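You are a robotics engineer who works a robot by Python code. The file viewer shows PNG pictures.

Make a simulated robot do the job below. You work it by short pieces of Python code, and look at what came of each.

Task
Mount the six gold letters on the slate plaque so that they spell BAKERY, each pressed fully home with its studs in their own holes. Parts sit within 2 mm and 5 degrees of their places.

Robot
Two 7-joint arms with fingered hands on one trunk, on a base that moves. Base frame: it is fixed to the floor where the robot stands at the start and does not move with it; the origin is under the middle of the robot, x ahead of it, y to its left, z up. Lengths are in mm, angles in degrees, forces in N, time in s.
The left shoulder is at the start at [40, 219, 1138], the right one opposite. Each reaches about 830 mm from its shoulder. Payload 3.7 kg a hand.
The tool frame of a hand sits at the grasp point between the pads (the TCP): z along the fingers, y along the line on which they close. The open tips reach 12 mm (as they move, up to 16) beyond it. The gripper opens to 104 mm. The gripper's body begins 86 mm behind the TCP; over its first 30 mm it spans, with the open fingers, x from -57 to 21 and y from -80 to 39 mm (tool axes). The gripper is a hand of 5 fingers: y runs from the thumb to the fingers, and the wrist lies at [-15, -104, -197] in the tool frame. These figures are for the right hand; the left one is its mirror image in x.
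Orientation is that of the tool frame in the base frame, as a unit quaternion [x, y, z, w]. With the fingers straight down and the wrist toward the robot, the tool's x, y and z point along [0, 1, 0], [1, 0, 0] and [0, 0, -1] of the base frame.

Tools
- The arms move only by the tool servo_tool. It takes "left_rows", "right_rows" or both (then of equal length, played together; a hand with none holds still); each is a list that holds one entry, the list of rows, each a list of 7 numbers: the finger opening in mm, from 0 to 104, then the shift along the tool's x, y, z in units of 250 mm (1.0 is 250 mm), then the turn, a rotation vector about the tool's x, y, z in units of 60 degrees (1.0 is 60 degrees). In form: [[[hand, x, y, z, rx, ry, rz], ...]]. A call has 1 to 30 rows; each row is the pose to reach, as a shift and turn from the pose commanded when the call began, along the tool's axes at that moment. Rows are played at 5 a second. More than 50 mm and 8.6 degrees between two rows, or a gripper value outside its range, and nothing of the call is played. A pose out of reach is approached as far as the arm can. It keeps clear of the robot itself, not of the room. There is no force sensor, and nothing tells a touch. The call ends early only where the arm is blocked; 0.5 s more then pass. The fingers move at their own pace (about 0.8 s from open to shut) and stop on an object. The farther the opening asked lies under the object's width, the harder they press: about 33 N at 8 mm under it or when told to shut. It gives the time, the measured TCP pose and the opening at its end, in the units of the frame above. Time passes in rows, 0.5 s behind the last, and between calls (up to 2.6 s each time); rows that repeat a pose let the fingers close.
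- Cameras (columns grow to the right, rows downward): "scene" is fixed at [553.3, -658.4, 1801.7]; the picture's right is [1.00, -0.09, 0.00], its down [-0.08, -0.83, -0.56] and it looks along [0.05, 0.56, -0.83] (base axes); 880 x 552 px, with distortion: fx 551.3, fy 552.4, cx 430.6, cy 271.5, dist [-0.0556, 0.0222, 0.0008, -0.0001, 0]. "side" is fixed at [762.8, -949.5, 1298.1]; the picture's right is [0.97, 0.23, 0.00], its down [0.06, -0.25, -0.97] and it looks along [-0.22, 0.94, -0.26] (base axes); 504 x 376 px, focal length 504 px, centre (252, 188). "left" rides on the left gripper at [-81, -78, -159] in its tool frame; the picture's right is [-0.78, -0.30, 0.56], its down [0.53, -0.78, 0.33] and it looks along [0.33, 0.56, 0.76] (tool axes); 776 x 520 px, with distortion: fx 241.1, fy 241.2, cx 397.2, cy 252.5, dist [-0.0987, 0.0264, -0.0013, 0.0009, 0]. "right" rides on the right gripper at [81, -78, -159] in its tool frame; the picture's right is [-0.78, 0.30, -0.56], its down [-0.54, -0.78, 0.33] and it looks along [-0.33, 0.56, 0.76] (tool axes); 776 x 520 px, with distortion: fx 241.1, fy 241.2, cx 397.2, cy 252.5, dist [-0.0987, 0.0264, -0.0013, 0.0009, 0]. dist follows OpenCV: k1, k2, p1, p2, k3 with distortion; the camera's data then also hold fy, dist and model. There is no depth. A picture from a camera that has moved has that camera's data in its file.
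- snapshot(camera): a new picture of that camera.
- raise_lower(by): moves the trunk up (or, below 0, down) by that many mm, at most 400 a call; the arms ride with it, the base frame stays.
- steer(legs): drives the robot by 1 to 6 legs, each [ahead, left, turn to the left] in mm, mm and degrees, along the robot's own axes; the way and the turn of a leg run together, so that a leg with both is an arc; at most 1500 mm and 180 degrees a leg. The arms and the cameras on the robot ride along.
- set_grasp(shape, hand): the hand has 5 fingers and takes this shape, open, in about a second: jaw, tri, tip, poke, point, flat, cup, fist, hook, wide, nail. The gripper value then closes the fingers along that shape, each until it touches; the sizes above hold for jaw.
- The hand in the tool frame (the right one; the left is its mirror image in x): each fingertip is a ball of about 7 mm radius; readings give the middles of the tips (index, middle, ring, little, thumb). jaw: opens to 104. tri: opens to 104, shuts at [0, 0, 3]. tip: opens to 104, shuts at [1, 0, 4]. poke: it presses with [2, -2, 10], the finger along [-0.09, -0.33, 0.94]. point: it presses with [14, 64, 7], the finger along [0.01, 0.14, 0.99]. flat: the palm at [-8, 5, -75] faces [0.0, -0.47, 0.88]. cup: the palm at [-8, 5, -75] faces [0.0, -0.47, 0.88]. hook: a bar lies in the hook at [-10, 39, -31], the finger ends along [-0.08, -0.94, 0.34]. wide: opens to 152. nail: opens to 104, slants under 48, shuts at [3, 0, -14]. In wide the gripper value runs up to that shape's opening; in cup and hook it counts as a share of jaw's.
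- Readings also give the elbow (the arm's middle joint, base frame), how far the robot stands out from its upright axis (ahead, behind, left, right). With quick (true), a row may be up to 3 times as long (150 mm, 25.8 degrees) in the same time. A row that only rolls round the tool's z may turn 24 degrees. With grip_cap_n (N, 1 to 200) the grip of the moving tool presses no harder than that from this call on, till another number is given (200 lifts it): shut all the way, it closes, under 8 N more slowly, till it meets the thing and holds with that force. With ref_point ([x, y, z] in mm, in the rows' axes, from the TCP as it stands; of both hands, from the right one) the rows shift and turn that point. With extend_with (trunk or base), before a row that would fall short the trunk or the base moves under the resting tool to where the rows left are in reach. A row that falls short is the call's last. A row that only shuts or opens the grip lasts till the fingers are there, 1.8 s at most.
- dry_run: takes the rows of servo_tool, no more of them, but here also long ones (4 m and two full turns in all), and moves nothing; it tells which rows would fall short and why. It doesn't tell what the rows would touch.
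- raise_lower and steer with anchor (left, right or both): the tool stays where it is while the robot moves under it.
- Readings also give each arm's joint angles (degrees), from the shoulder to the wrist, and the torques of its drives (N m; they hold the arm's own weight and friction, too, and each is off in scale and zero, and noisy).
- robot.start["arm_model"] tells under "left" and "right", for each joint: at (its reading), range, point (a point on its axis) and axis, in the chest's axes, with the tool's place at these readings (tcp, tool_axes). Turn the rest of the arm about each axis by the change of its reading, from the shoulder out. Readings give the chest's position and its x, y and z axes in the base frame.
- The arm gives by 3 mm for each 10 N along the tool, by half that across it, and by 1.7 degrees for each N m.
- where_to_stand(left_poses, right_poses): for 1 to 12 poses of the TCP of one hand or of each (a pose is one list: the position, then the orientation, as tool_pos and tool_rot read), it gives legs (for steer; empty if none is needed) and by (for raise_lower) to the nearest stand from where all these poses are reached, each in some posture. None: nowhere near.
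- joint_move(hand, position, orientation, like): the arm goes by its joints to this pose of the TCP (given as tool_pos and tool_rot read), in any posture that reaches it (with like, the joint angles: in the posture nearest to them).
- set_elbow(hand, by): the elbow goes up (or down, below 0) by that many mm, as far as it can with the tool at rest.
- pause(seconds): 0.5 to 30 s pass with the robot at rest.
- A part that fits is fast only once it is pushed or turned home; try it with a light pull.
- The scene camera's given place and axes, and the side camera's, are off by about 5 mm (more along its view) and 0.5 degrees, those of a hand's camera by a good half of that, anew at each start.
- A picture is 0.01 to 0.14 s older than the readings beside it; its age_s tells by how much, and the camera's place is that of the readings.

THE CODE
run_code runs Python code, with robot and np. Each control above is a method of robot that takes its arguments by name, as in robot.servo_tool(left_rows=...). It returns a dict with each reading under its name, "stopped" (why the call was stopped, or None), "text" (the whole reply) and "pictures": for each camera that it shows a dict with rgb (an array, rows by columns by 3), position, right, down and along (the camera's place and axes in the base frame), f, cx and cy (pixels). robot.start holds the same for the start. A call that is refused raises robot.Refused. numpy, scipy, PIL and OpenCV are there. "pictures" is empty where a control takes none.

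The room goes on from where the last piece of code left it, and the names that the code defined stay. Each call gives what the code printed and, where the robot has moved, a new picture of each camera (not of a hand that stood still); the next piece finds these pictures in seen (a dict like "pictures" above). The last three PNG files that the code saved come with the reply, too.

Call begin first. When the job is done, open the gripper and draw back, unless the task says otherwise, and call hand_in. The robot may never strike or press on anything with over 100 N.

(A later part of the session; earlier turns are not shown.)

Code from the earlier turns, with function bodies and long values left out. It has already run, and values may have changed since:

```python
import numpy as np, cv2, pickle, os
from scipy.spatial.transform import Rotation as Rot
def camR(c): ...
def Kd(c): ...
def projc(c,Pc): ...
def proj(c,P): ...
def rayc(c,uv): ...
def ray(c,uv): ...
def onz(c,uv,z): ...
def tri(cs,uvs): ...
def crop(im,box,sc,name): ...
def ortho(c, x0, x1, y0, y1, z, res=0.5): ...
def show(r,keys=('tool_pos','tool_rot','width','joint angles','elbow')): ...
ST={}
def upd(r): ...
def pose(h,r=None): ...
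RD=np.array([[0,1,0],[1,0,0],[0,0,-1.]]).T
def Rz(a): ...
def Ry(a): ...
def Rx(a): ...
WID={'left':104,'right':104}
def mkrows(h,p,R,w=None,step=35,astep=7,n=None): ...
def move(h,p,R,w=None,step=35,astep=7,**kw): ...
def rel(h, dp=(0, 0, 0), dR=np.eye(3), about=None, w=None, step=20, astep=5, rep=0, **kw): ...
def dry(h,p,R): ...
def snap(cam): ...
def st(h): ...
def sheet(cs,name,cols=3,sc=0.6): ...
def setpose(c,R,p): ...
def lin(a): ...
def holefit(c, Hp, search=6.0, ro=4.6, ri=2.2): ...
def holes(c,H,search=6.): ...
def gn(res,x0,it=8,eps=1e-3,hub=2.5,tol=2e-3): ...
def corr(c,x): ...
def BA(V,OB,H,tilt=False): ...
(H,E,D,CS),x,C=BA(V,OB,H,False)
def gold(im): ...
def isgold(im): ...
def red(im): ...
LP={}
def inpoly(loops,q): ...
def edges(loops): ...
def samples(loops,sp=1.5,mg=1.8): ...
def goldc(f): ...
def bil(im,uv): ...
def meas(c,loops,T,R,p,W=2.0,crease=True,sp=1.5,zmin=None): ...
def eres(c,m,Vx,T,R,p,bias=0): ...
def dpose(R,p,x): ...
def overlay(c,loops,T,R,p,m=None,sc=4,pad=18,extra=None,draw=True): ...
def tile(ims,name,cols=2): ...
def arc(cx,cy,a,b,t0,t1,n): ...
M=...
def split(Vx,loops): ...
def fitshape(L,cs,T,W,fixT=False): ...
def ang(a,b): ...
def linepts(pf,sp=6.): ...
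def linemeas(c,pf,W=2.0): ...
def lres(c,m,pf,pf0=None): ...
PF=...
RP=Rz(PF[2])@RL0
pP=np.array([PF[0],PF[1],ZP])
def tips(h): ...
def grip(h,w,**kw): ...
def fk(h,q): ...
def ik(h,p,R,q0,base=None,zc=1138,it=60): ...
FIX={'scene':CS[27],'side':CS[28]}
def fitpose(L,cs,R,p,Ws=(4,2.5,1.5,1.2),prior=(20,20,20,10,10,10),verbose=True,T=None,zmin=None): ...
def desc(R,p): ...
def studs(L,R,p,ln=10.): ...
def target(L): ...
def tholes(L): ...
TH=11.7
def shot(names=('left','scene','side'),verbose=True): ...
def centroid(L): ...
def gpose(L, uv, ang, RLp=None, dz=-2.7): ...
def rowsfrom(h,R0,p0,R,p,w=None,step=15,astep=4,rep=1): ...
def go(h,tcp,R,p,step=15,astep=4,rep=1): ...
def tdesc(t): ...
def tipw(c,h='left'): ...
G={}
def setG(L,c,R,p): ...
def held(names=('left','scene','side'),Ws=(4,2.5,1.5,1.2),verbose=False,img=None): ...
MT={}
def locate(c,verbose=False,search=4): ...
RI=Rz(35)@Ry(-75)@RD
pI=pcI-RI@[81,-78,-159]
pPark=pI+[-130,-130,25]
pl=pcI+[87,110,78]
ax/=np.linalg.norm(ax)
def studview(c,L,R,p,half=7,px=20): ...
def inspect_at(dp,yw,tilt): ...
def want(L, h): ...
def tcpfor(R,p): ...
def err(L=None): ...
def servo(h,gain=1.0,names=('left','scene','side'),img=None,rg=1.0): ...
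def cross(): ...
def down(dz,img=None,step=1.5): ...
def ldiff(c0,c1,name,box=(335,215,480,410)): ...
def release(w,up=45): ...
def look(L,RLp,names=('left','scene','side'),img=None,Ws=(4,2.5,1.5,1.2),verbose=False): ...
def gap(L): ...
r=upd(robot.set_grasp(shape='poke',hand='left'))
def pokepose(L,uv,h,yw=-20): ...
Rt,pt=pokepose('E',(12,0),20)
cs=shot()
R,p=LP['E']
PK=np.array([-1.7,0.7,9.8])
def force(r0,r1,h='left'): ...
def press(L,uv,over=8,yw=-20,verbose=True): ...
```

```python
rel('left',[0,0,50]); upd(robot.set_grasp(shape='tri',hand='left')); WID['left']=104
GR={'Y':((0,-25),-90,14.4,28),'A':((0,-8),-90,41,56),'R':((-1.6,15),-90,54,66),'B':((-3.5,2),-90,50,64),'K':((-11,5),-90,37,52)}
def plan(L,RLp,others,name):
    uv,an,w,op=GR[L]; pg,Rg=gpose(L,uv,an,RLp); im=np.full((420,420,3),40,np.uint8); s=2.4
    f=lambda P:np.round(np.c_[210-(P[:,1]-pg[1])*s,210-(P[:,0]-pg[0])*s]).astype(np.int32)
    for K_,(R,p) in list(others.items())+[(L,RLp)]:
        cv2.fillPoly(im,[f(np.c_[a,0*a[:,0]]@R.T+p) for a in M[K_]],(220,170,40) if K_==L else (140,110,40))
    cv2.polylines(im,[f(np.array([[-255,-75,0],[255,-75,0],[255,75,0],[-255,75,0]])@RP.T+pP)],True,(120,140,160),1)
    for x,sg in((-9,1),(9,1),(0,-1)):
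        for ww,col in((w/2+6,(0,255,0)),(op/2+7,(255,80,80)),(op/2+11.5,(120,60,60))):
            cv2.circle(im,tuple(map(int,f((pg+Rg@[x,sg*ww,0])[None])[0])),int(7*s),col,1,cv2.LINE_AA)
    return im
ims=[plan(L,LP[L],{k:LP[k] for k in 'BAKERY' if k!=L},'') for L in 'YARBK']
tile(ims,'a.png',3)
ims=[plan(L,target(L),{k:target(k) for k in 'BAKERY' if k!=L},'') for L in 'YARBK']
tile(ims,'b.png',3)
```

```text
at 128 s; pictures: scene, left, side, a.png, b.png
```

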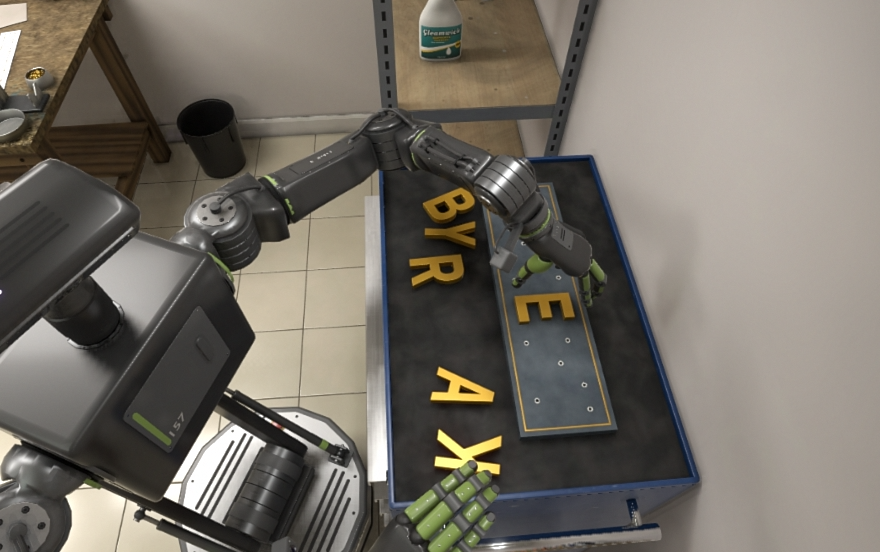

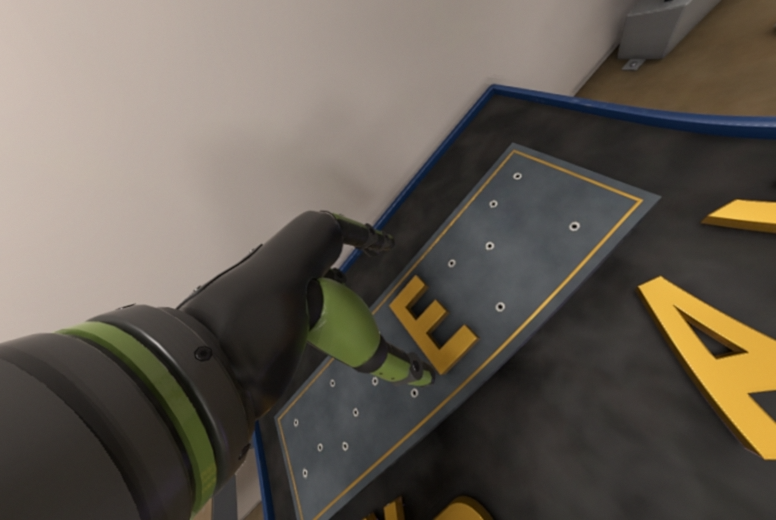

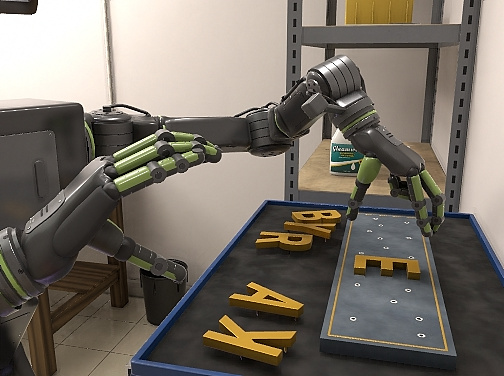

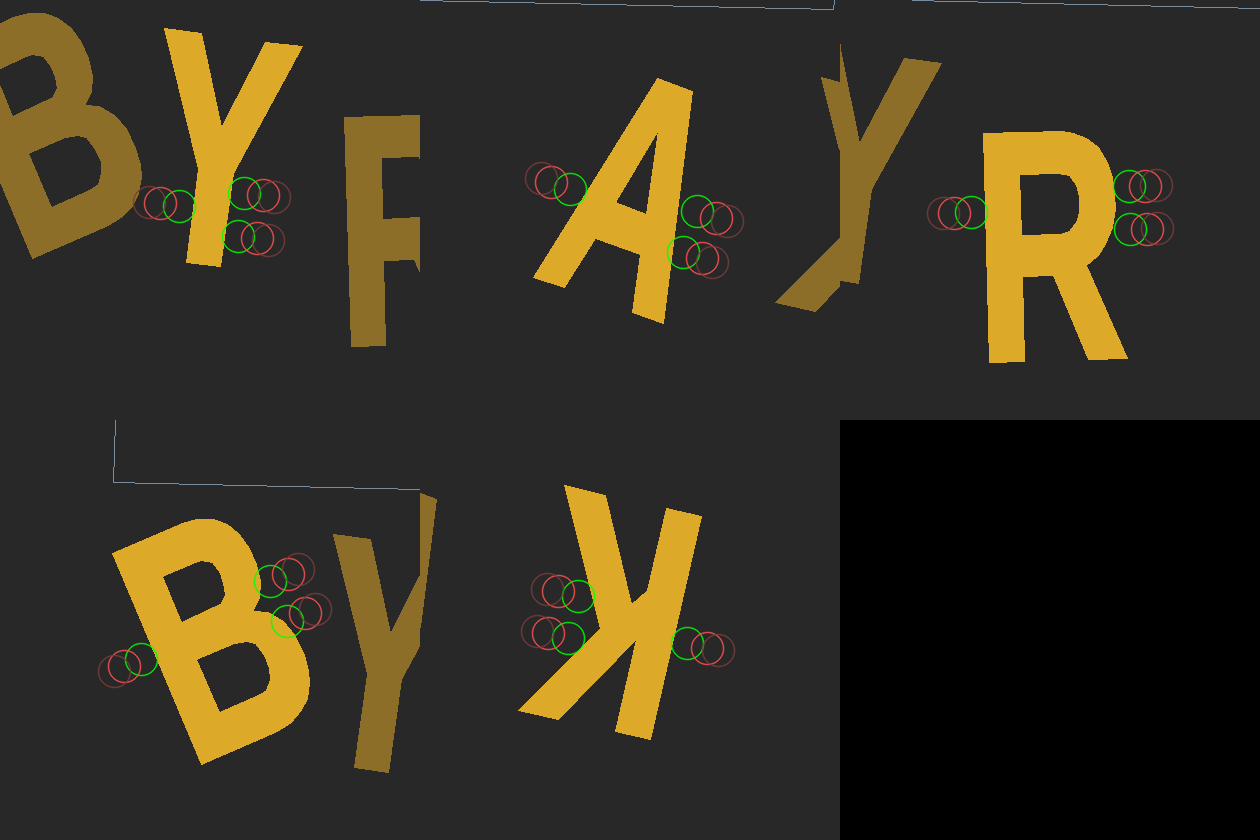

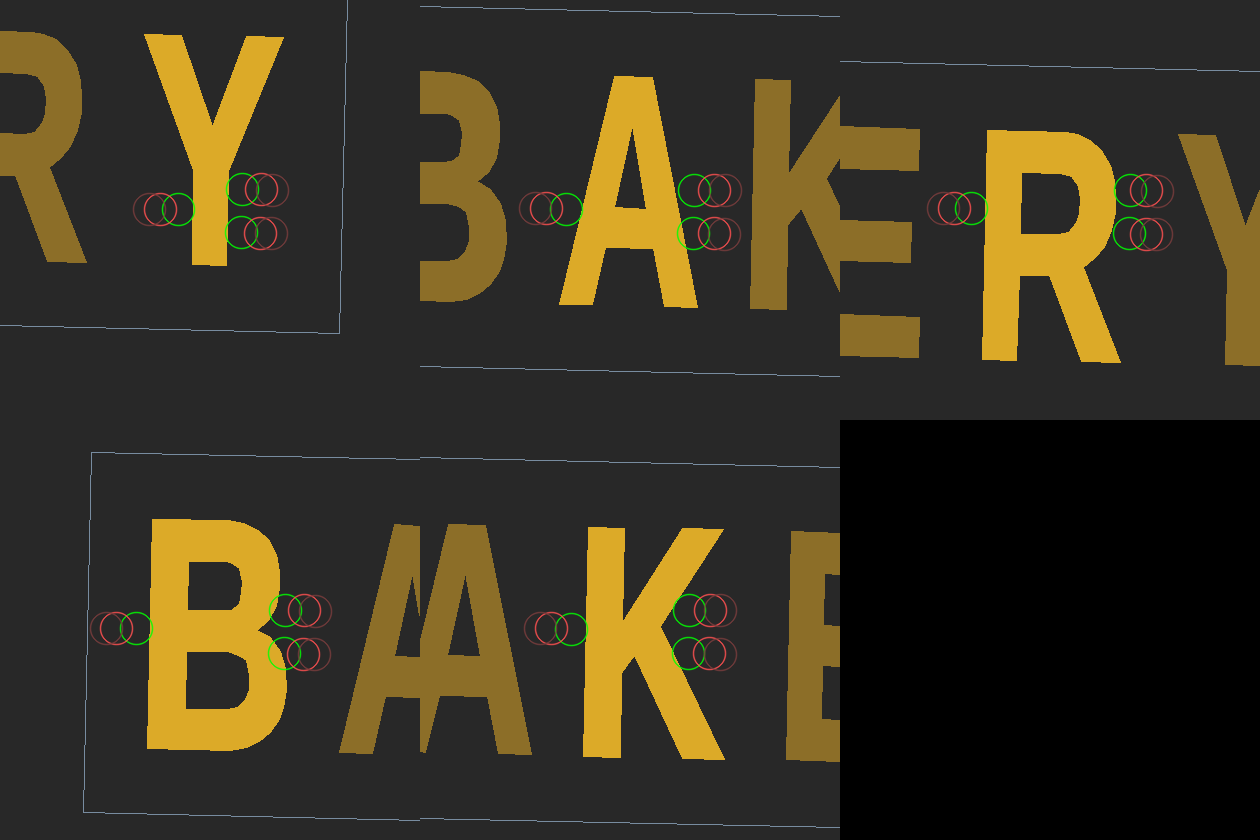

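```python
GR['R']=((-1.6,16),-90,54,68)
def hover(L):
    uv,an,w,op=GR[L]; pg,Rg=gpose(L,uv,an)
    t=dry('left',pg+[0,0,60],Rg); assert t.startswith('every'),t
    move('left',pg+[0,0,60],Rg,w=op); upd(robot.pause(seconds=0.5)); look(L,LP[L])
    pg,Rg=gpose(L,uv,an); go('left',G['tcp'],Rg,pg+[0,0,18],step=12); look(L,LP[L]); print(tdesc(G['tcp']),pg); st('left')
    R,p=LP[L]; print(((tipw(G['cs'][0])-p)@R)[[0,1,4]])
def lower(L,img='a.png'):
    uv,an,w,op=GR[L]; pg,Rg=gpose(L,uv,an)
    go('left',G['tcp'],Rg,pg+[0,0,8],step=5); c=locate(snap('left'))
    go('left',c['tcp'],Rg,pg,step=4); R,p=look(L,LP[L]); print(tdesc(G['tcp']),pg); cs=G['cs']
    print(((tipw(cs[0])-p)@R)[[0,1,4]])
    tile([overlay(c,M[L],TH,R,p,None,sc=None,pad=25,extra=[(tipw(cs[0])[[0,1,4]],(255,0,0))]) for c in cs],img,3)
hover('R')
```

```text
R p [ 620.15 -104.07  981.62] yaw 1.56 tilt(rx,ry) [-0.23 -0.2 ] [175, 75, 88]
R p [ 620.06 -104.3   981.56] yaw 1.64 tilt(rx,ry) [-0.1  -0.22] [234, 63, 67]
tcp [ 636.63 -102.11  995.38] yaw -88.40 tilt [0.24 0.02] [ 636.1  -102.03  978.92]
left p [ 636.  -103.3  996.7] rv [  0.     0.36 -88.28] w 66.8 q [70.5, 96.6, -62.9, 111.1, 122.7, -72.0, -50.9] elb [412.2, 174.5, 1160.5]
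[[ 39.37   7.33   9.45]
 [ 39.49  25.63   9.07]
 [-42.81  16.99  11.2 ]]
at 132 s; pictures: scene, left, side
```

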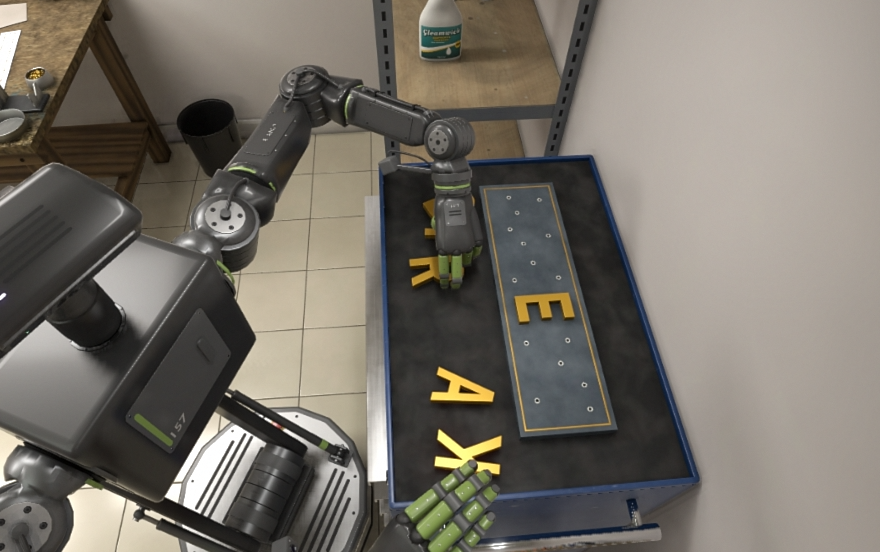

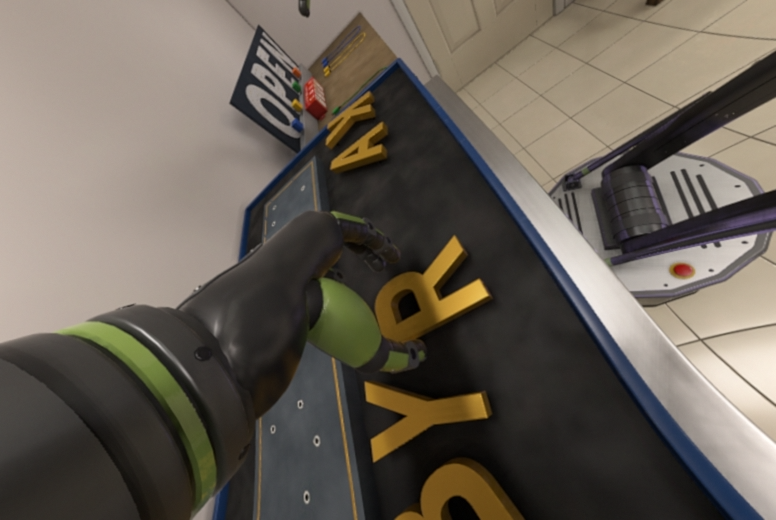

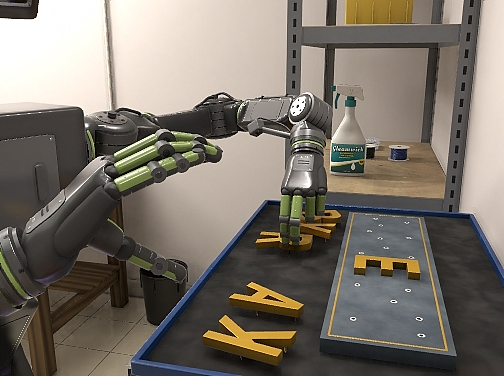

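```python
def gpose(L,uv,ang,RLp=None,dz=-2.0):
    R,p=RLp or LP[L]; yw=np.degrees(np.arctan2(R[1,1],R[0,1])); P=p+R@np.r_[uv,0]; P[2]=p[2]+dz
    return P,Rz(yw+ang)@RD
def close(L,f=15,img='b.png'):
    r=grip('left',0,grip_cap_n=7); r=grip('left',0,grip_cap_n=f); print('width',r['left_width'])
    R,p=look(L,LP[L],Ws=(7,4,2.5,1.5,1.2)); cs=G['cs']; print(((tipw(cs[0])-p)@R)[[0,1,4]]); setG(L,cs[0],R,p)
    tile([overlay(c,M[L],TH,R,p,None,sc=None,pad=25,extra=[(tipw(cs[0])[[0,1,4]],(255,0,0))]) for c in cs],img,3)
lower('R'); close('R')
rel('left',[0,0,40],step=6,rep=1); held(img='a.png')
```

```text
R p [ 620.29 -104.17  981.41] yaw 1.69 tilt(rx,ry) [-0.02 -0.29] [225, 49, 55]
tcp [ 636.33 -102.08  980.03] yaw -88.44 tilt [-0.18 -0.23] [ 636.01 -102.24  979.56]
[[ 39.47   6.69  -5.43]
 [ 39.61  24.99  -5.76]
 [-42.71  16.47  -4.37]]
width 46.0
R p [ 620.43 -105.12  981.19] yaw 2.11 tilt(rx,ry) [ 0.21 -0.43] [209, 53, 53]
[[ 27.49   7.18  -5.66]
 [ 28.66  24.17  -5.91]
 [-33.93  16.17  -5.32]]
R p [ 619.6  -105.29 1021.07] yaw 1.97 tilt(rx,ry) [-0.09 -1.12] | in hand moved [-0.08  0.2  -0.38] [-0.29 -0.74 -0.17] n [224, 76, 46] holes 7
at 139 s; pictures: scene, left, side, b.png, a.png
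```

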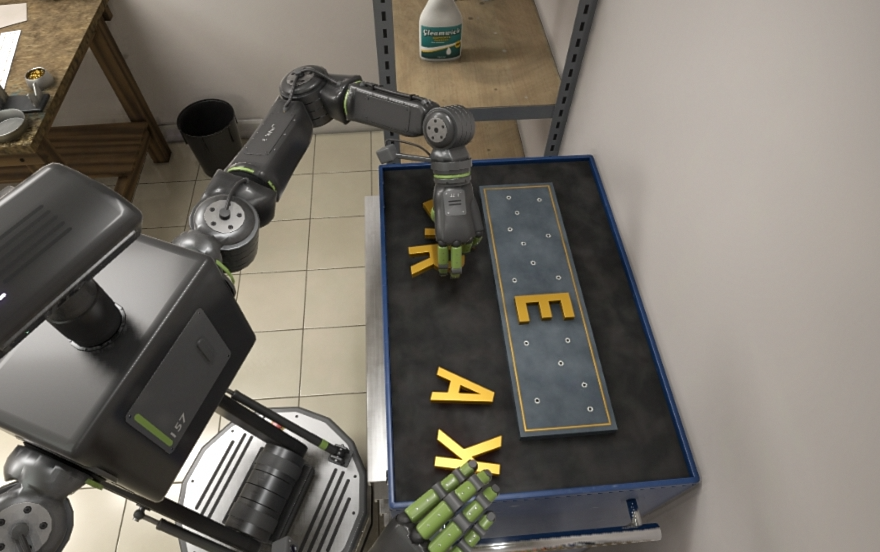

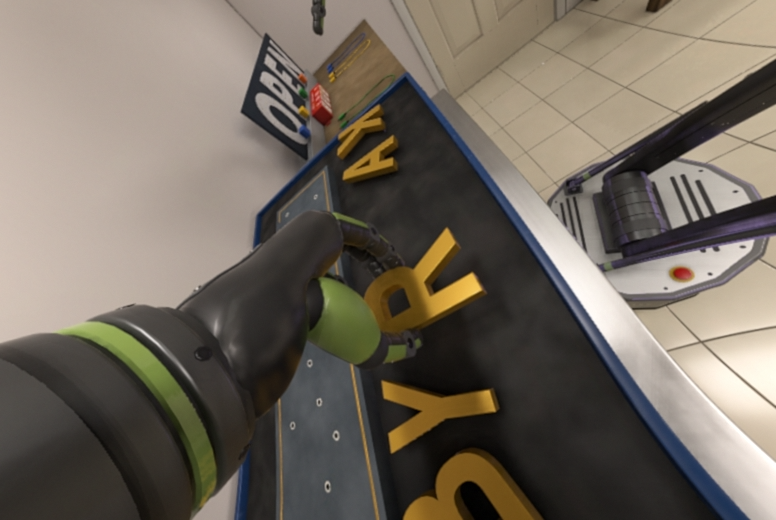

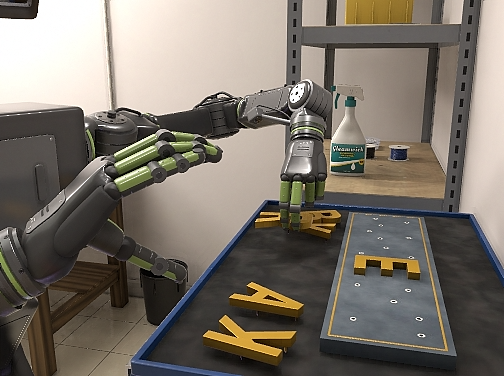

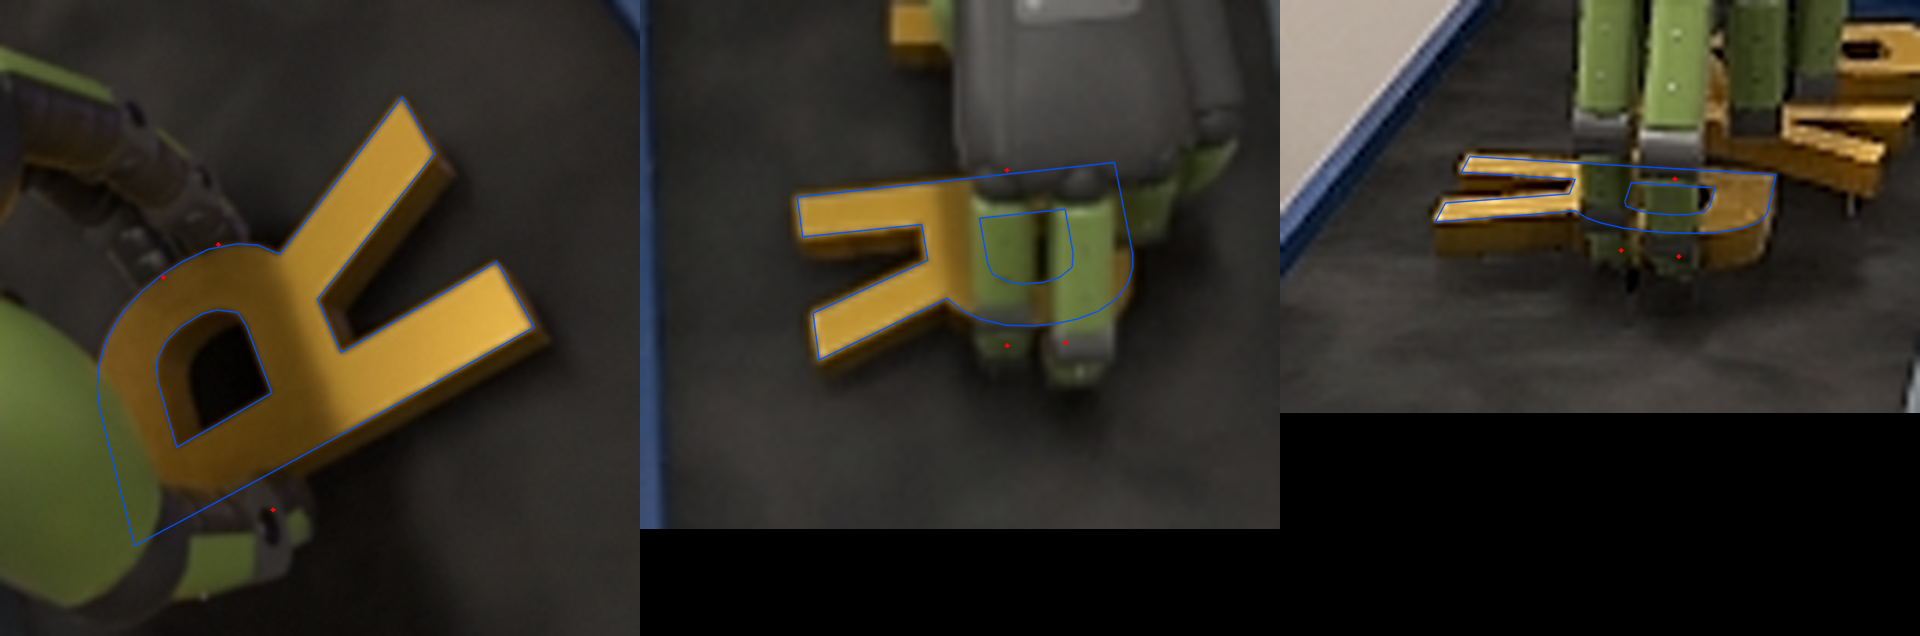

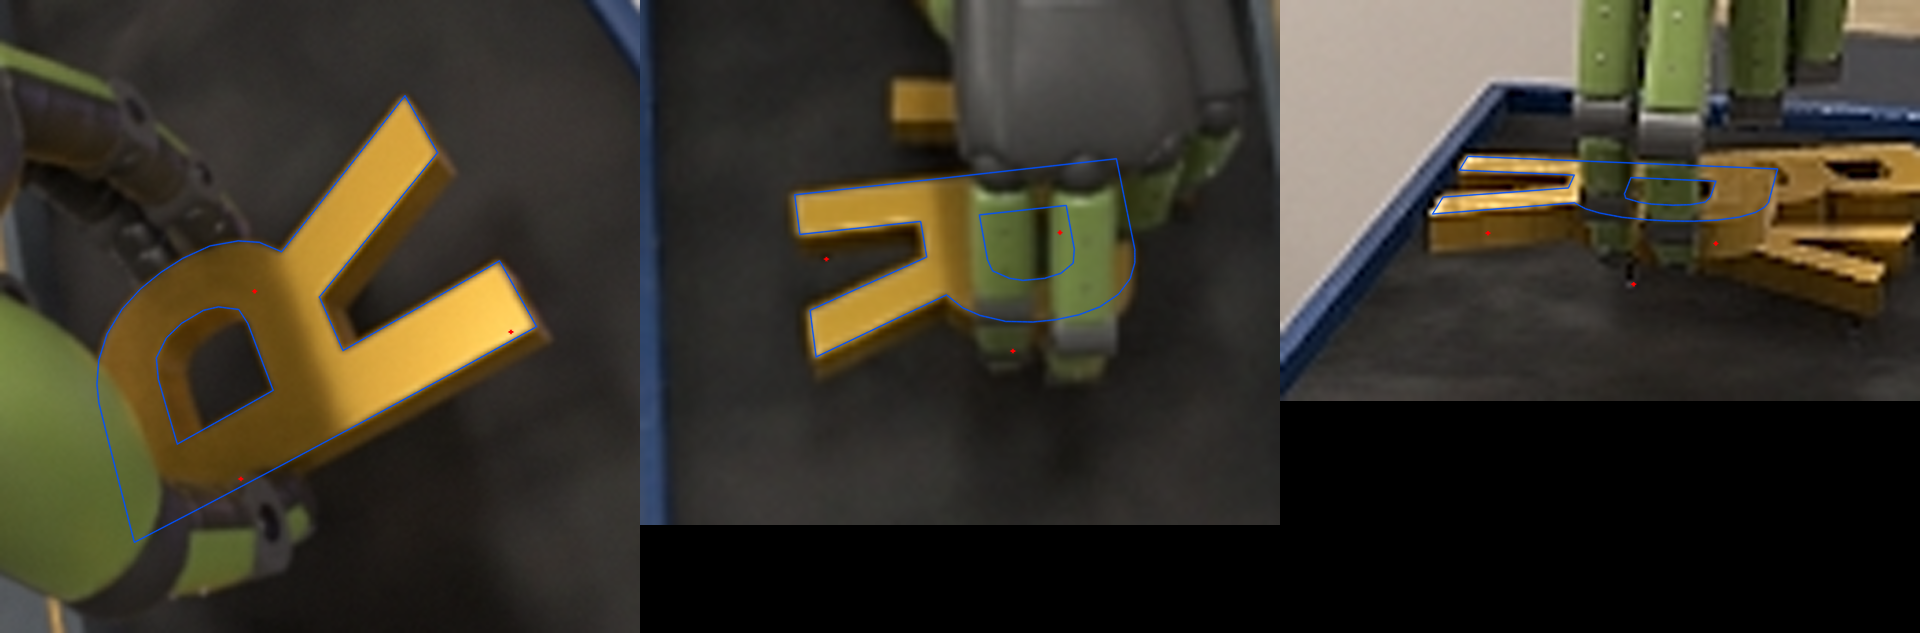

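```python
def inspect(yws=(-90,-45),img='a.png'):
    p0,R0=pose('left'); move('left',[p0[0],p0[1],1080],R0,step=20)
    ims=[]
    for k,yw in enumerate(yws):
        Tq=Rot.from_rotvec(ax*20,degrees=True).as_matrix()
        Rt=Tq@Rz(yw)@RD; move('left',pl+[10,20,-10]-Rt@G['p'],Rt,step=20,astep=4)
        if k==0: move('right',pI,RI,step=30)
        upd(robot.pause(seconds=0.5))
        R,p=held(('left','right','scene','side')); cr=G['cs'][1]; R2,p2,ms=fitpose(G['L'],[cr],R,p,verbose=False)
        ims+=studview(cr,G['L'],R2,p2)
    tile(ims,img,3); move('right',pPark,RI,step=30)
inspect()
```

```text
R p [ 639.14 -299.85 1165.25] yaw -1.68 tilt(rx,ry) [-14.84  11.53] | in hand moved [0.09 0.49 0.31] [ 0.24  0.38 -0.74] n [189, 136, 96, 39] holes 4
R p [ 638.68 -299.96 1166.65] yaw 45.23 tilt(rx,ry) [-15.29  12.53] | in hand moved [ 0.45 -0.36 -0.24] [-0.19  0.43  0.91] n [164, 148, 120, 41] holes 6
at 152 s; pictures: scene, right, left, side, a.png
```

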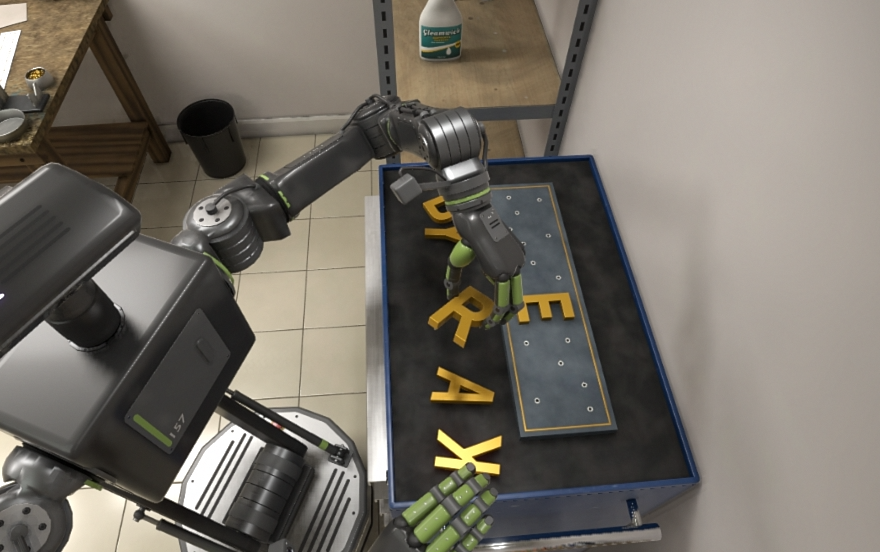

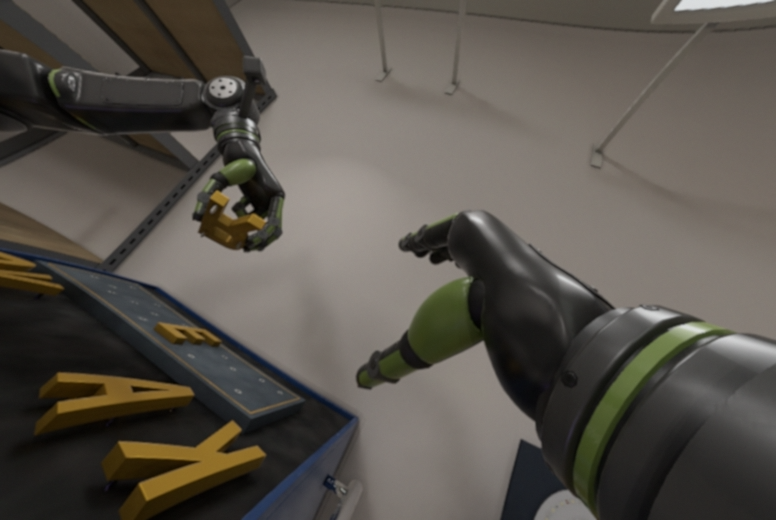

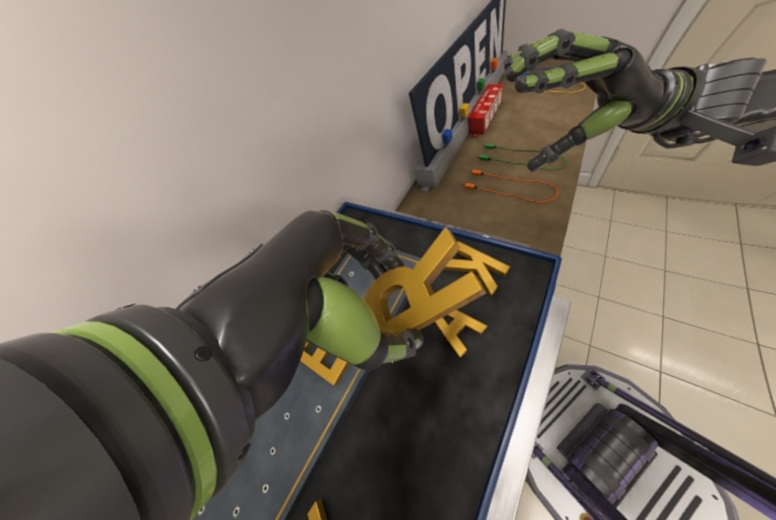

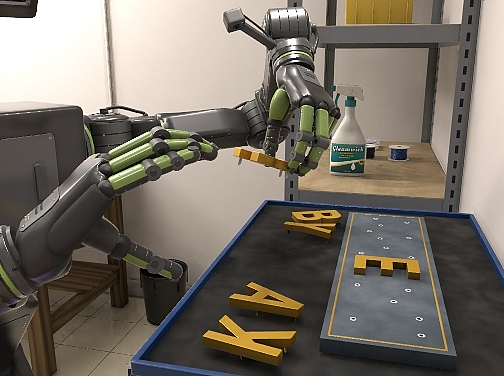

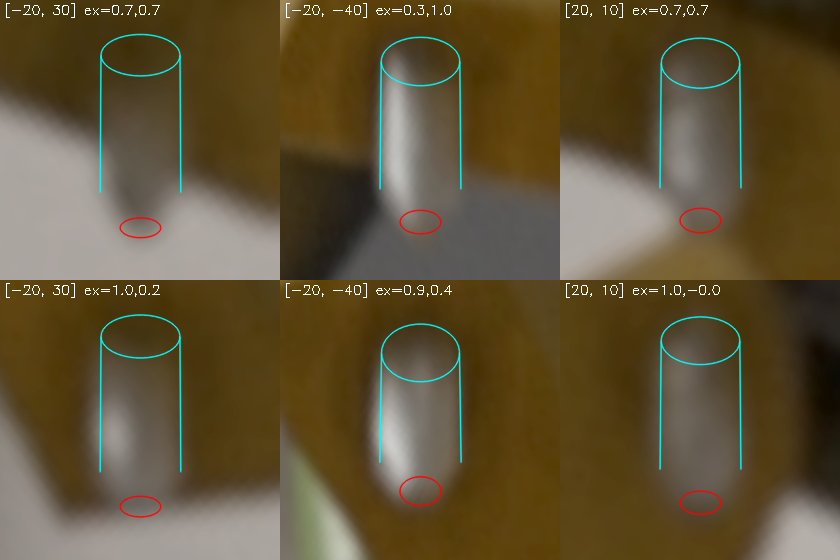

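```python
def useavg():
    A=G['hist'][-6:]; G['R']=Rot.from_matrix(np.array([a[0] for a in A])).mean().as_matrix(); G['p']=np.mean([a[1] for a in A],0)
    Rt,pt=G['tcp']; G['W']=(Rt@G['R'],pt+Rt@G['p'])
def servo(h,gain=0.9,names=('left','scene','side'),img=None,rg=0.7,step=3):
    Rt,pt=tcpfor(*want(G['L'],h)); R0,p0=G['tcp']; Rw,pw=G['W']; Rg_,pg_=want(G['L'],h)
    dR=Rot.from_rotvec(Rot.from_matrix(Rt@R0.T).as_rotvec()*rg).as_matrix()
    s0=studs(G['L'],Rw,pw).mean(0); s1=studs(G['L'],Rg_,pg_).mean(0); d=s1-s0; d[:2]*=gain
    go('left',G['tcp'],dR@R0,s0+d+dR@(p0-s0),step=step,astep=1,rep=2); held(names,Ws=(2.5,1.5,1.2),img=img)
    e=err(); G['hist'].append((G['R'],G['p'])); useavg(); print('   avg',end=''); return err()
def approach(L):
    Rt,pt=tcpfor(*want(L,60)); t=dry('left',pt,Rt); assert t.startswith('every'),t
    move('left',pt,Rt,step=20,astep=5); upd(robot.pause(seconds=0.5)); held(); G['hist']=[]; st('left')
    servo(25,1,rg=1,step=8); servo(14,1,step=4)
    for h in (8,4,2.5): e=servo(h)
    for k in range(4):
        if np.abs(e[:,:2]).max()<0.45 and np.ptp(e[:,2])<0.7: break
        e=servo(2.3)
    return e
approach('R'); cross()
tile([overlay(c,M['R'],TH,*G['W'],None,sc=None,pad=25,extra=[(studs('R',*G['W']),(255,0,0))]) for c in G['cs']],'a.png',3)
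```

```text
R p [ 794.11 -282.63 1062.66] yaw -2.32 tilt(rx,ry) [ 0.39 -0.3 ] | in hand moved [0.44 0.36 0.07] [ 0.21 -0.09 -0.92] n [210, 75, 89] holes 5
left p [ 807.6 -281.6 1062.2] rv [ -0.09  -0.09 -92.06] w 45.0 q [86.6, 43.9, -57.1, 59.8, 101.2, -91.4, -48.9] elb [593.9, -32.7, 1145.8]
R p [ 792.65 -285.07 1025.6 ] yaw 0.04 tilt(rx,ry) [-0.04 -0.02] | in hand moved [-0.64 -0.2  -0.19] [0.01 0.15 1.33] n [227, 50, 89] holes 3
   stud tips - holes [[-0.27, -0.14, 23.98], [-0.22, -1.6, 23.96], [0.62, -0.52, 24.0]]
   avg   stud tips - holes [[-0.27, -0.14, 23.98], [-0.22, -1.6, 23.96], [0.62, -0.52, 24.0]]
R p [ 793.58 -284.75 1015.43] yaw -1.33 tilt(rx,ry) [-0.17 -0.05] | in hand moved [0.34 0.17 0.1 ] [-0.08 -0.38 -0.83] n [224, 52, 84] holes 2
   stud tips - holes [[1.15, -0.59, 13.79], [1.23, -0.37, 13.72], [1.1, -0.48, 13.89]]
   avg   stud tips - holes [[0.77, -0.44, 13.65], [0.84, -0.72, 13.81], [1.0, -0.48, 13.8]]
R p [ 792.41 -284.17 1010.22] yaw -1.84 tilt(rx,ry) [ 0.05 -0.06] | in hand moved [0.22 0.13 0.16] [ 0.15 -0.22 -0.42] n [211, 41, 96] holes 2
   stud tips - holes [[0.15, -0.2, 8.66], [0.24, 0.64, 8.59], [-0.26, 0.09, 8.6]]
   avg   stud tips - holes [[-0.14, -0.17, 8.44], [-0.06, 0.32, 8.55], [-0.36, 0.02, 8.51]]
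R p [ 792.42 -283.86 1005.37] yaw -1.90 tilt(rx,ry) [-0.05 -0.05] | in hand moved [0.18 0.04 0.02] [ 0.03 -0.08 -0.32] n [222, 39, 97] holes 2
   stud tips - holes [[0.17, 0.04, 3.77], [0.27, 0.95, 3.7], [-0.27, 0.36, 3.78]]
   avg   stud tips - holes [[-0.06, 0.13, 3.71], [0.02, 0.75, 3.72], [-0.34, 0.35, 3.76]]
R p [ 793.36 -284.54 1004.17] yaw -1.15 tilt(rx,ry) [-0.31 -0.57] | in hand moved [ 0.41 -0.29 -0.65] [-0.24 -0.22 -0.12] n [220, 45, 91] holes 1
   stud tips - holes [[1.06, -0.33, 2.75], [1.14, -0.34, 2.05], [1.13, -0.29, 2.76]]
   avg   stud tips - holes [[0.64, 0.02, 3.24], [0.7, -0.1, 2.76], [0.77, 0.02, 3.18]]
R p [ 792.64 -284.6  1003.5 ] yaw -0.30 tilt(rx,ry) [-0.08 -0.1 ] | in hand moved [ 0.03 -0.04  0.21] [-0.   -0.23  0.88] n [227, 43, 91] holes 2
   stud tips - holes [[-0.13, 0.14, 1.92], [-0.07, -0.9, 1.79], [0.53, -0.12, 1.94]]
   avg   stud tips - holes [[0.03, -0.21, 1.64], [0.09, -0.36, 1.75], [0.17, -0.21, 1.73]]
   x ['left'] p [ 793.12 -285.16 1002.32] yaw -0.25 tilt(rx,ry) [-0.58 -0.41] [[0.45, -0.58, 0.72], [0.51, -1.69, 0.21], [1.14, -0.86, 0.98]]
   x ['scene', 'side'] p [ 792.61 -284.62 1003.61] yaw -0.27 tilt(rx,ry) [-0.01 -0.1 ] [[-0.17, 0.15, 2.04], [-0.11, -0.92, 1.92], [0.51, -0.12, 2.01]]
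at 162 s; pictures: scene, left, side, a.png
```

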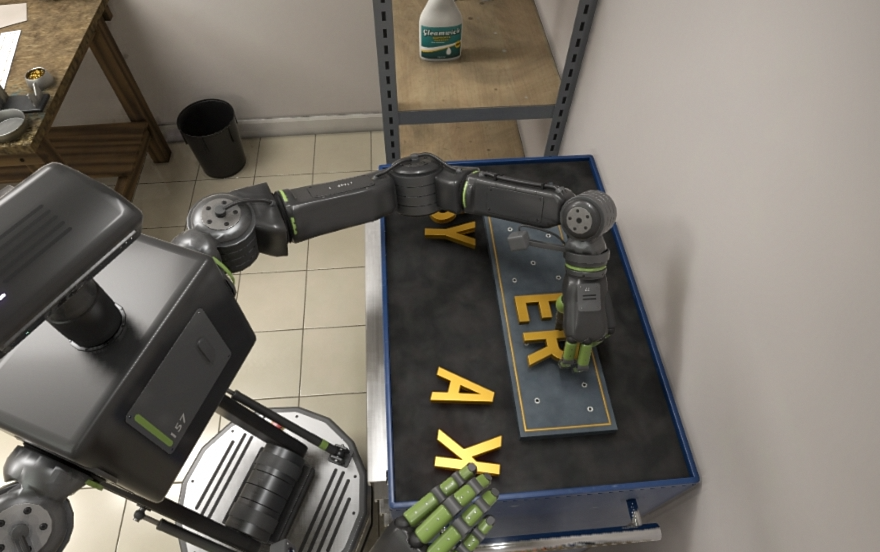

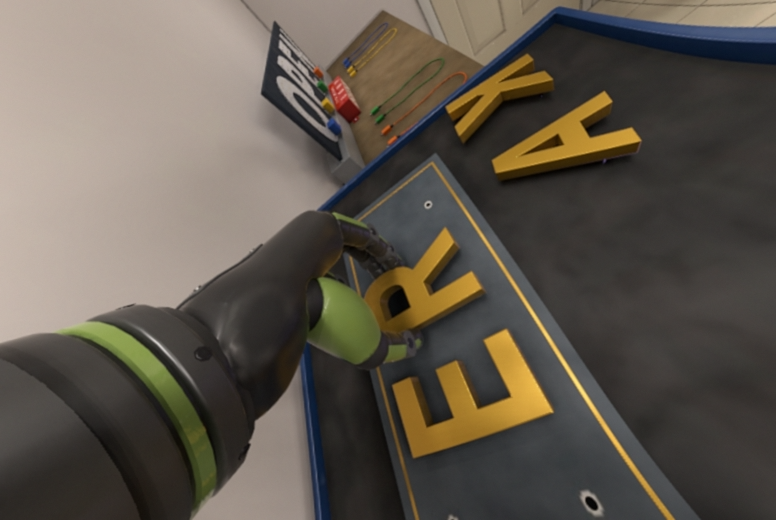

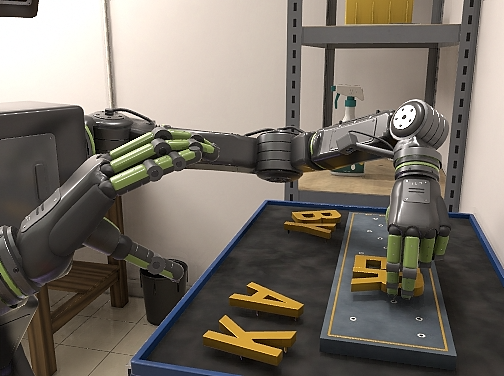

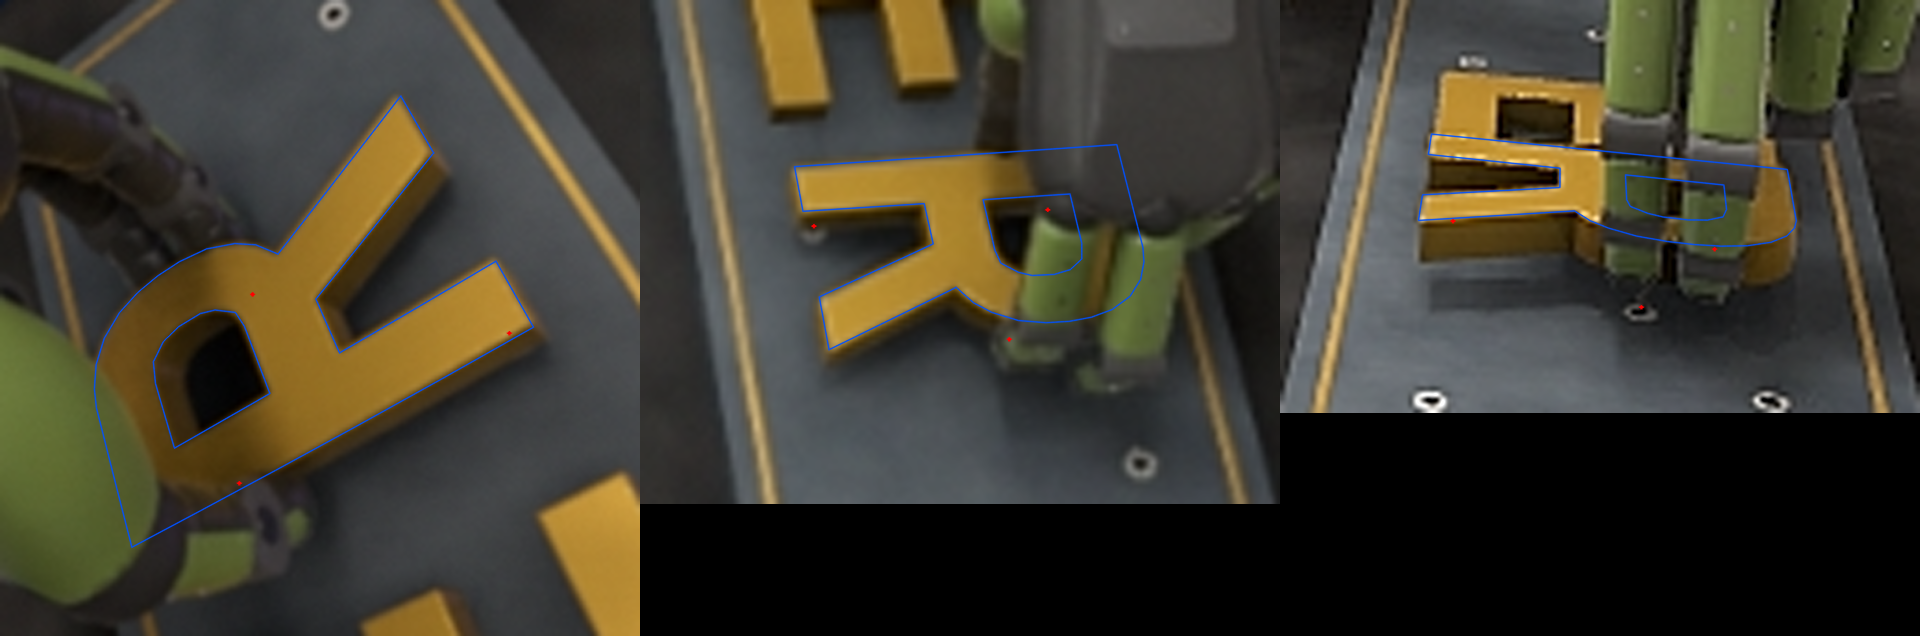

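```python
MOUNTED=['E']
def locate(c,verbose=False,search=4):
    n=c['name']
    if n in FIX: return setpose(c,camR(FIX[n]),FIX[n]['position'])
    tp=np.array(c['st'][n+'_tool_pos']); c0=corr(c,E[n]); R0=camR(c0)
    def mk(x):
        dR=Rot.from_rotvec(x[3:6],degrees=True).as_matrix(); return setpose(c0,dR@R0,tp+x[:3]+dR@(c0['position']-tp))
    free=[i for i in range(18) if 'BAKERY'[i//3] not in MOUNTED]
    o=holes(c0,H[free],search); k=[free[j] for j in o]; uv=np.array(list(o.values())).reshape(-1,2); x=np.zeros(7); lm=np.zeros((0,7)); em=[]
    def res(x):
        cc=mk(x); r=[x[:6]/np.array([.9,.9,.9,.1,.1,.1]),[(x[6]-0.1)/0.1]]
        if k: r.append(((proj(cc,H[k])-uv)/0.06).ravel())
        if len(lm): r.append(lres(cc,lm,PF)/0.2)
        for L,m in em: r.append(eres(cc,m,np.vstack(M[L]),TH,*target(L),x[6])*m[:,9]/1.2)
        return np.concatenate(r)
    x,C,r=gn(res,x,it=4,hub=1.5)
    if k:
        e=np.linalg.norm(proj(mk(x),H[k])-uv,axis=1); g=e<0.4; k=[j for j,a in zip(k,g) if a]; uv=uv[g]
    for W in ((1.5,) if len(k)>3 else (3,1.5)):
        lm=linemeas(mk(x),PF,W); em=[]
        for L in MOUNTED:
            m=meas(mk(x),M[L],TH,*target(L),W=W,sp=2.5); m=m[m[:,3]==0]
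            if len(m)>15: em.append((L,m))
        x,C,r=gn(res,x,it=4,hub=1.0)
    cc=mk(x); Rm,pm=MT[n]; Rt=camR(cc)@Rm.T; cc['tcp']=(Rt,cc['position']-Rt@pm); cc['nh']=len(k); cc['nl']=len(lm)
    if verbose: print(' loc',n,'holes',len(k),'lines',len(lm),'letters',[(L,len(m)) for L,m in em],'dx',x,'sd',np.sqrt(np.diag(C))[:3])
    return cc
def servo(h,gain=0.85,names=('left','scene','side'),img=None,rg=0.5,step=3):
    Rt,pt=tcpfor(*want(G['L'],h)); R0,p0=G['tcp']; Rw,pw=G['W']; Rg_,pg_=want(G['L'],h)
    dR=Rot.from_rotvec(Rot.from_matrix(Rt@R0.T).as_rotvec()*rg).as_matrix()
    s0=studs(G['L'],Rw,pw).mean(0); s1=studs(G['L'],Rg_,pg_).mean(0); d=s1-s0; d[:2]*=gain
    go('left',G['tcp'],dR@R0,s0+d+dR@(p0-s0),step=step,astep=1,rep=2); held(names,Ws=(2.5,1.5,1.2),img=img)
    return err()
held(verbose=True); err(); cross(); c_prev=G['cs'][0]
servo(1.8); cross(); ldiff(c_prev,G['cs'][0],'a.png',(345,215,500,380))
```

```text
loc left holes 2 lines 19 letters [('E', 86)] dx [ 2.09 -1.87 -0.25 -0.08 -0.04 -0.09  0.13] sd [0.04 0.07 0.08]
 fit R [('left', 226, 0.16, [0.0, 0.0, 0.07]), ('scene', 44, 0.1, [0.0, 0.0, 0.03]), ('side', 89, 0.19, [-0.0, -0.03, 0.09])] sd [0.05 0.04 0.06 0.1  0.08 0.06]
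R p [ 792.66 -284.58 1003.43] yaw -0.30 tilt(rx,ry) [-0.18 -0.06] | in hand moved [ 0.04 -0.06  0.13] [-0.08 -0.18  0.74] n [226, 44, 89] holes 2
   stud tips - holes [[-0.12, 0.12, 1.78], [-0.06, -0.93, 1.71], [0.54, -0.15, 1.89]]
   x ['left'] p [ 793.1  -285.1  1002.35] yaw -0.28 tilt(rx,ry) [-0.61 -0.26] [[0.39, -0.55, 0.66], [0.45, -1.61, 0.34], [1.06, -0.82, 0.99]]
   x ['scene', 'side'] p [ 792.59 -284.64 1003.57] yaw -0.25 tilt(rx,ry) [-0.09 -0.05] [[-0.21, 0.12, 1.95], [-0.15, -0.98, 1.89], [0.48, -0.16, 2.0]]
R p [ 792.24 -283.92 1002.65] yaw -1.70 tilt(rx,ry) [0.13 0.15] | in hand moved [ 0.09  0.25 -0.06] [-0.18  0.17 -0.88] n [219, 44, 89] holes 2
   stud tips - holes [[-0.15, 0.16, 1.0], [-0.06, 0.83, 1.18], [-0.46, 0.4, 0.96]]
   x ['left'] p [ 792.74 -284.45 1001.48] yaw -1.67 tilt(rx,ry) [-0.34 -0.11] [[0.45, -0.54, -0.19], [0.53, 0.1, -0.33], [0.15, -0.31, 0.0]]
   x ['scene', 'side'] p [ 792.22 -284.02 1002.86] yaw -1.56 tilt(rx,ry) [0.44 0.21] [[-0.24, 0.24, 1.28], [-0.15, 0.75, 1.55], [-0.45, 0.44, 1.06]]
at 163 s; pictures: scene, side, a.png
```

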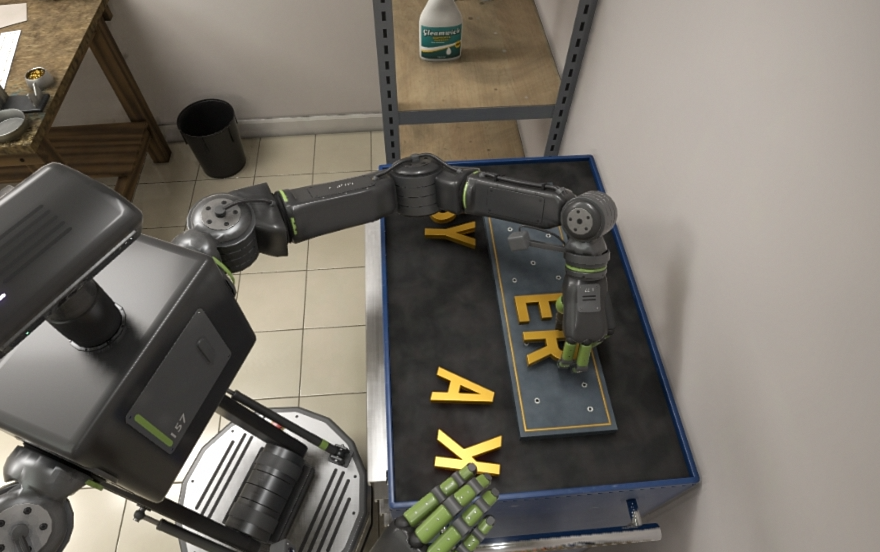

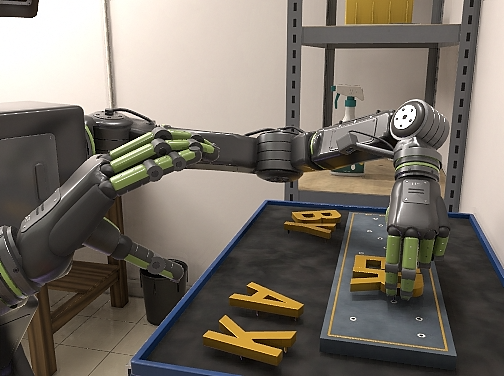

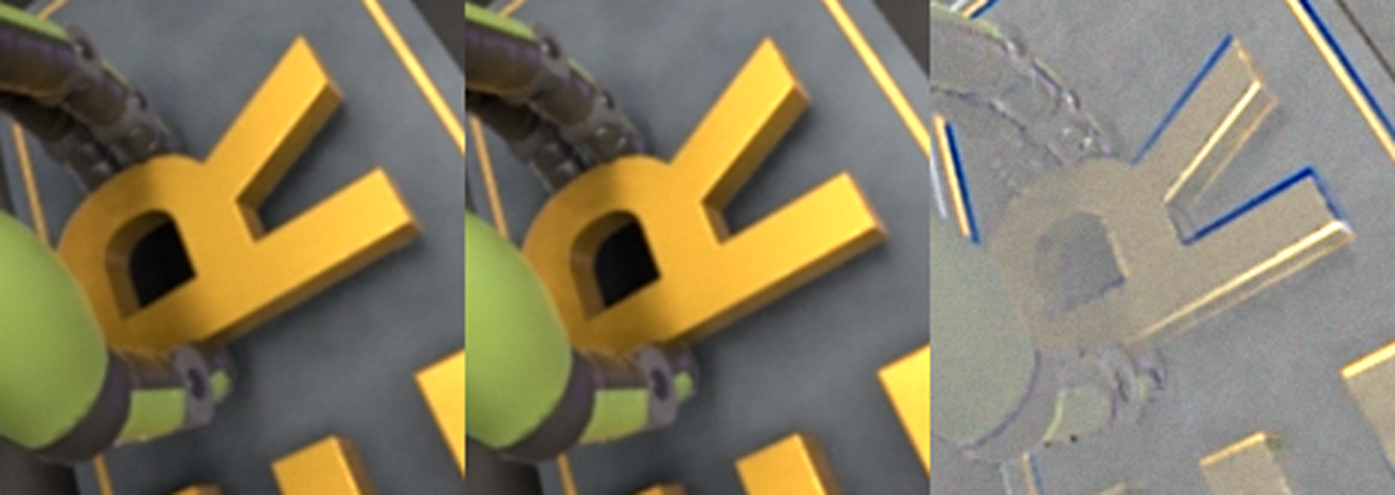

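```python
down(3); down(2.5)
```

```text
R p [ 792.08 -283.67 1000.05] yaw -2.02 tilt(rx,ry) [-0.16  1.1 ] | in hand moved [ 0.21  0.   -0.  ] [-0.3   0.94 -0.36] n [236, 47, 90] holes 1
   asked -3 got [-0.38  0.25 -2.6 ] [0.   0.01 0.04] tq [13.93, 0.76, 6.1, 1.57, 0.55, 0.33, -0.03]
   stud tips - holes [[-0.57, 0.12, -2.21], [-0.46, 1.18, -0.87], [-1.09, 0.48, -1.69]]
R p [ 791.96 -284.25  996.78] yaw -1.67 tilt(rx,ry) [-0.13 -0.05] | in hand moved [-0.37 -0.22 -0.31] [ 0.01 -1.12  0.3 ] n [219, 41, 107] holes 1
   asked -2.5 got [ 0.25 -0.35 -2.95] [ 0.02 -0.02  0.04] tq [14.34, -0.13, 6.12, 1.26, 0.62, 0.2, -0.05]
   stud tips - holes [[-0.35, -0.26, -4.85], [-0.27, 0.38, -4.91], [-0.65, -0.03, -4.78]]
at 165 s; pictures: scene, left, side
```

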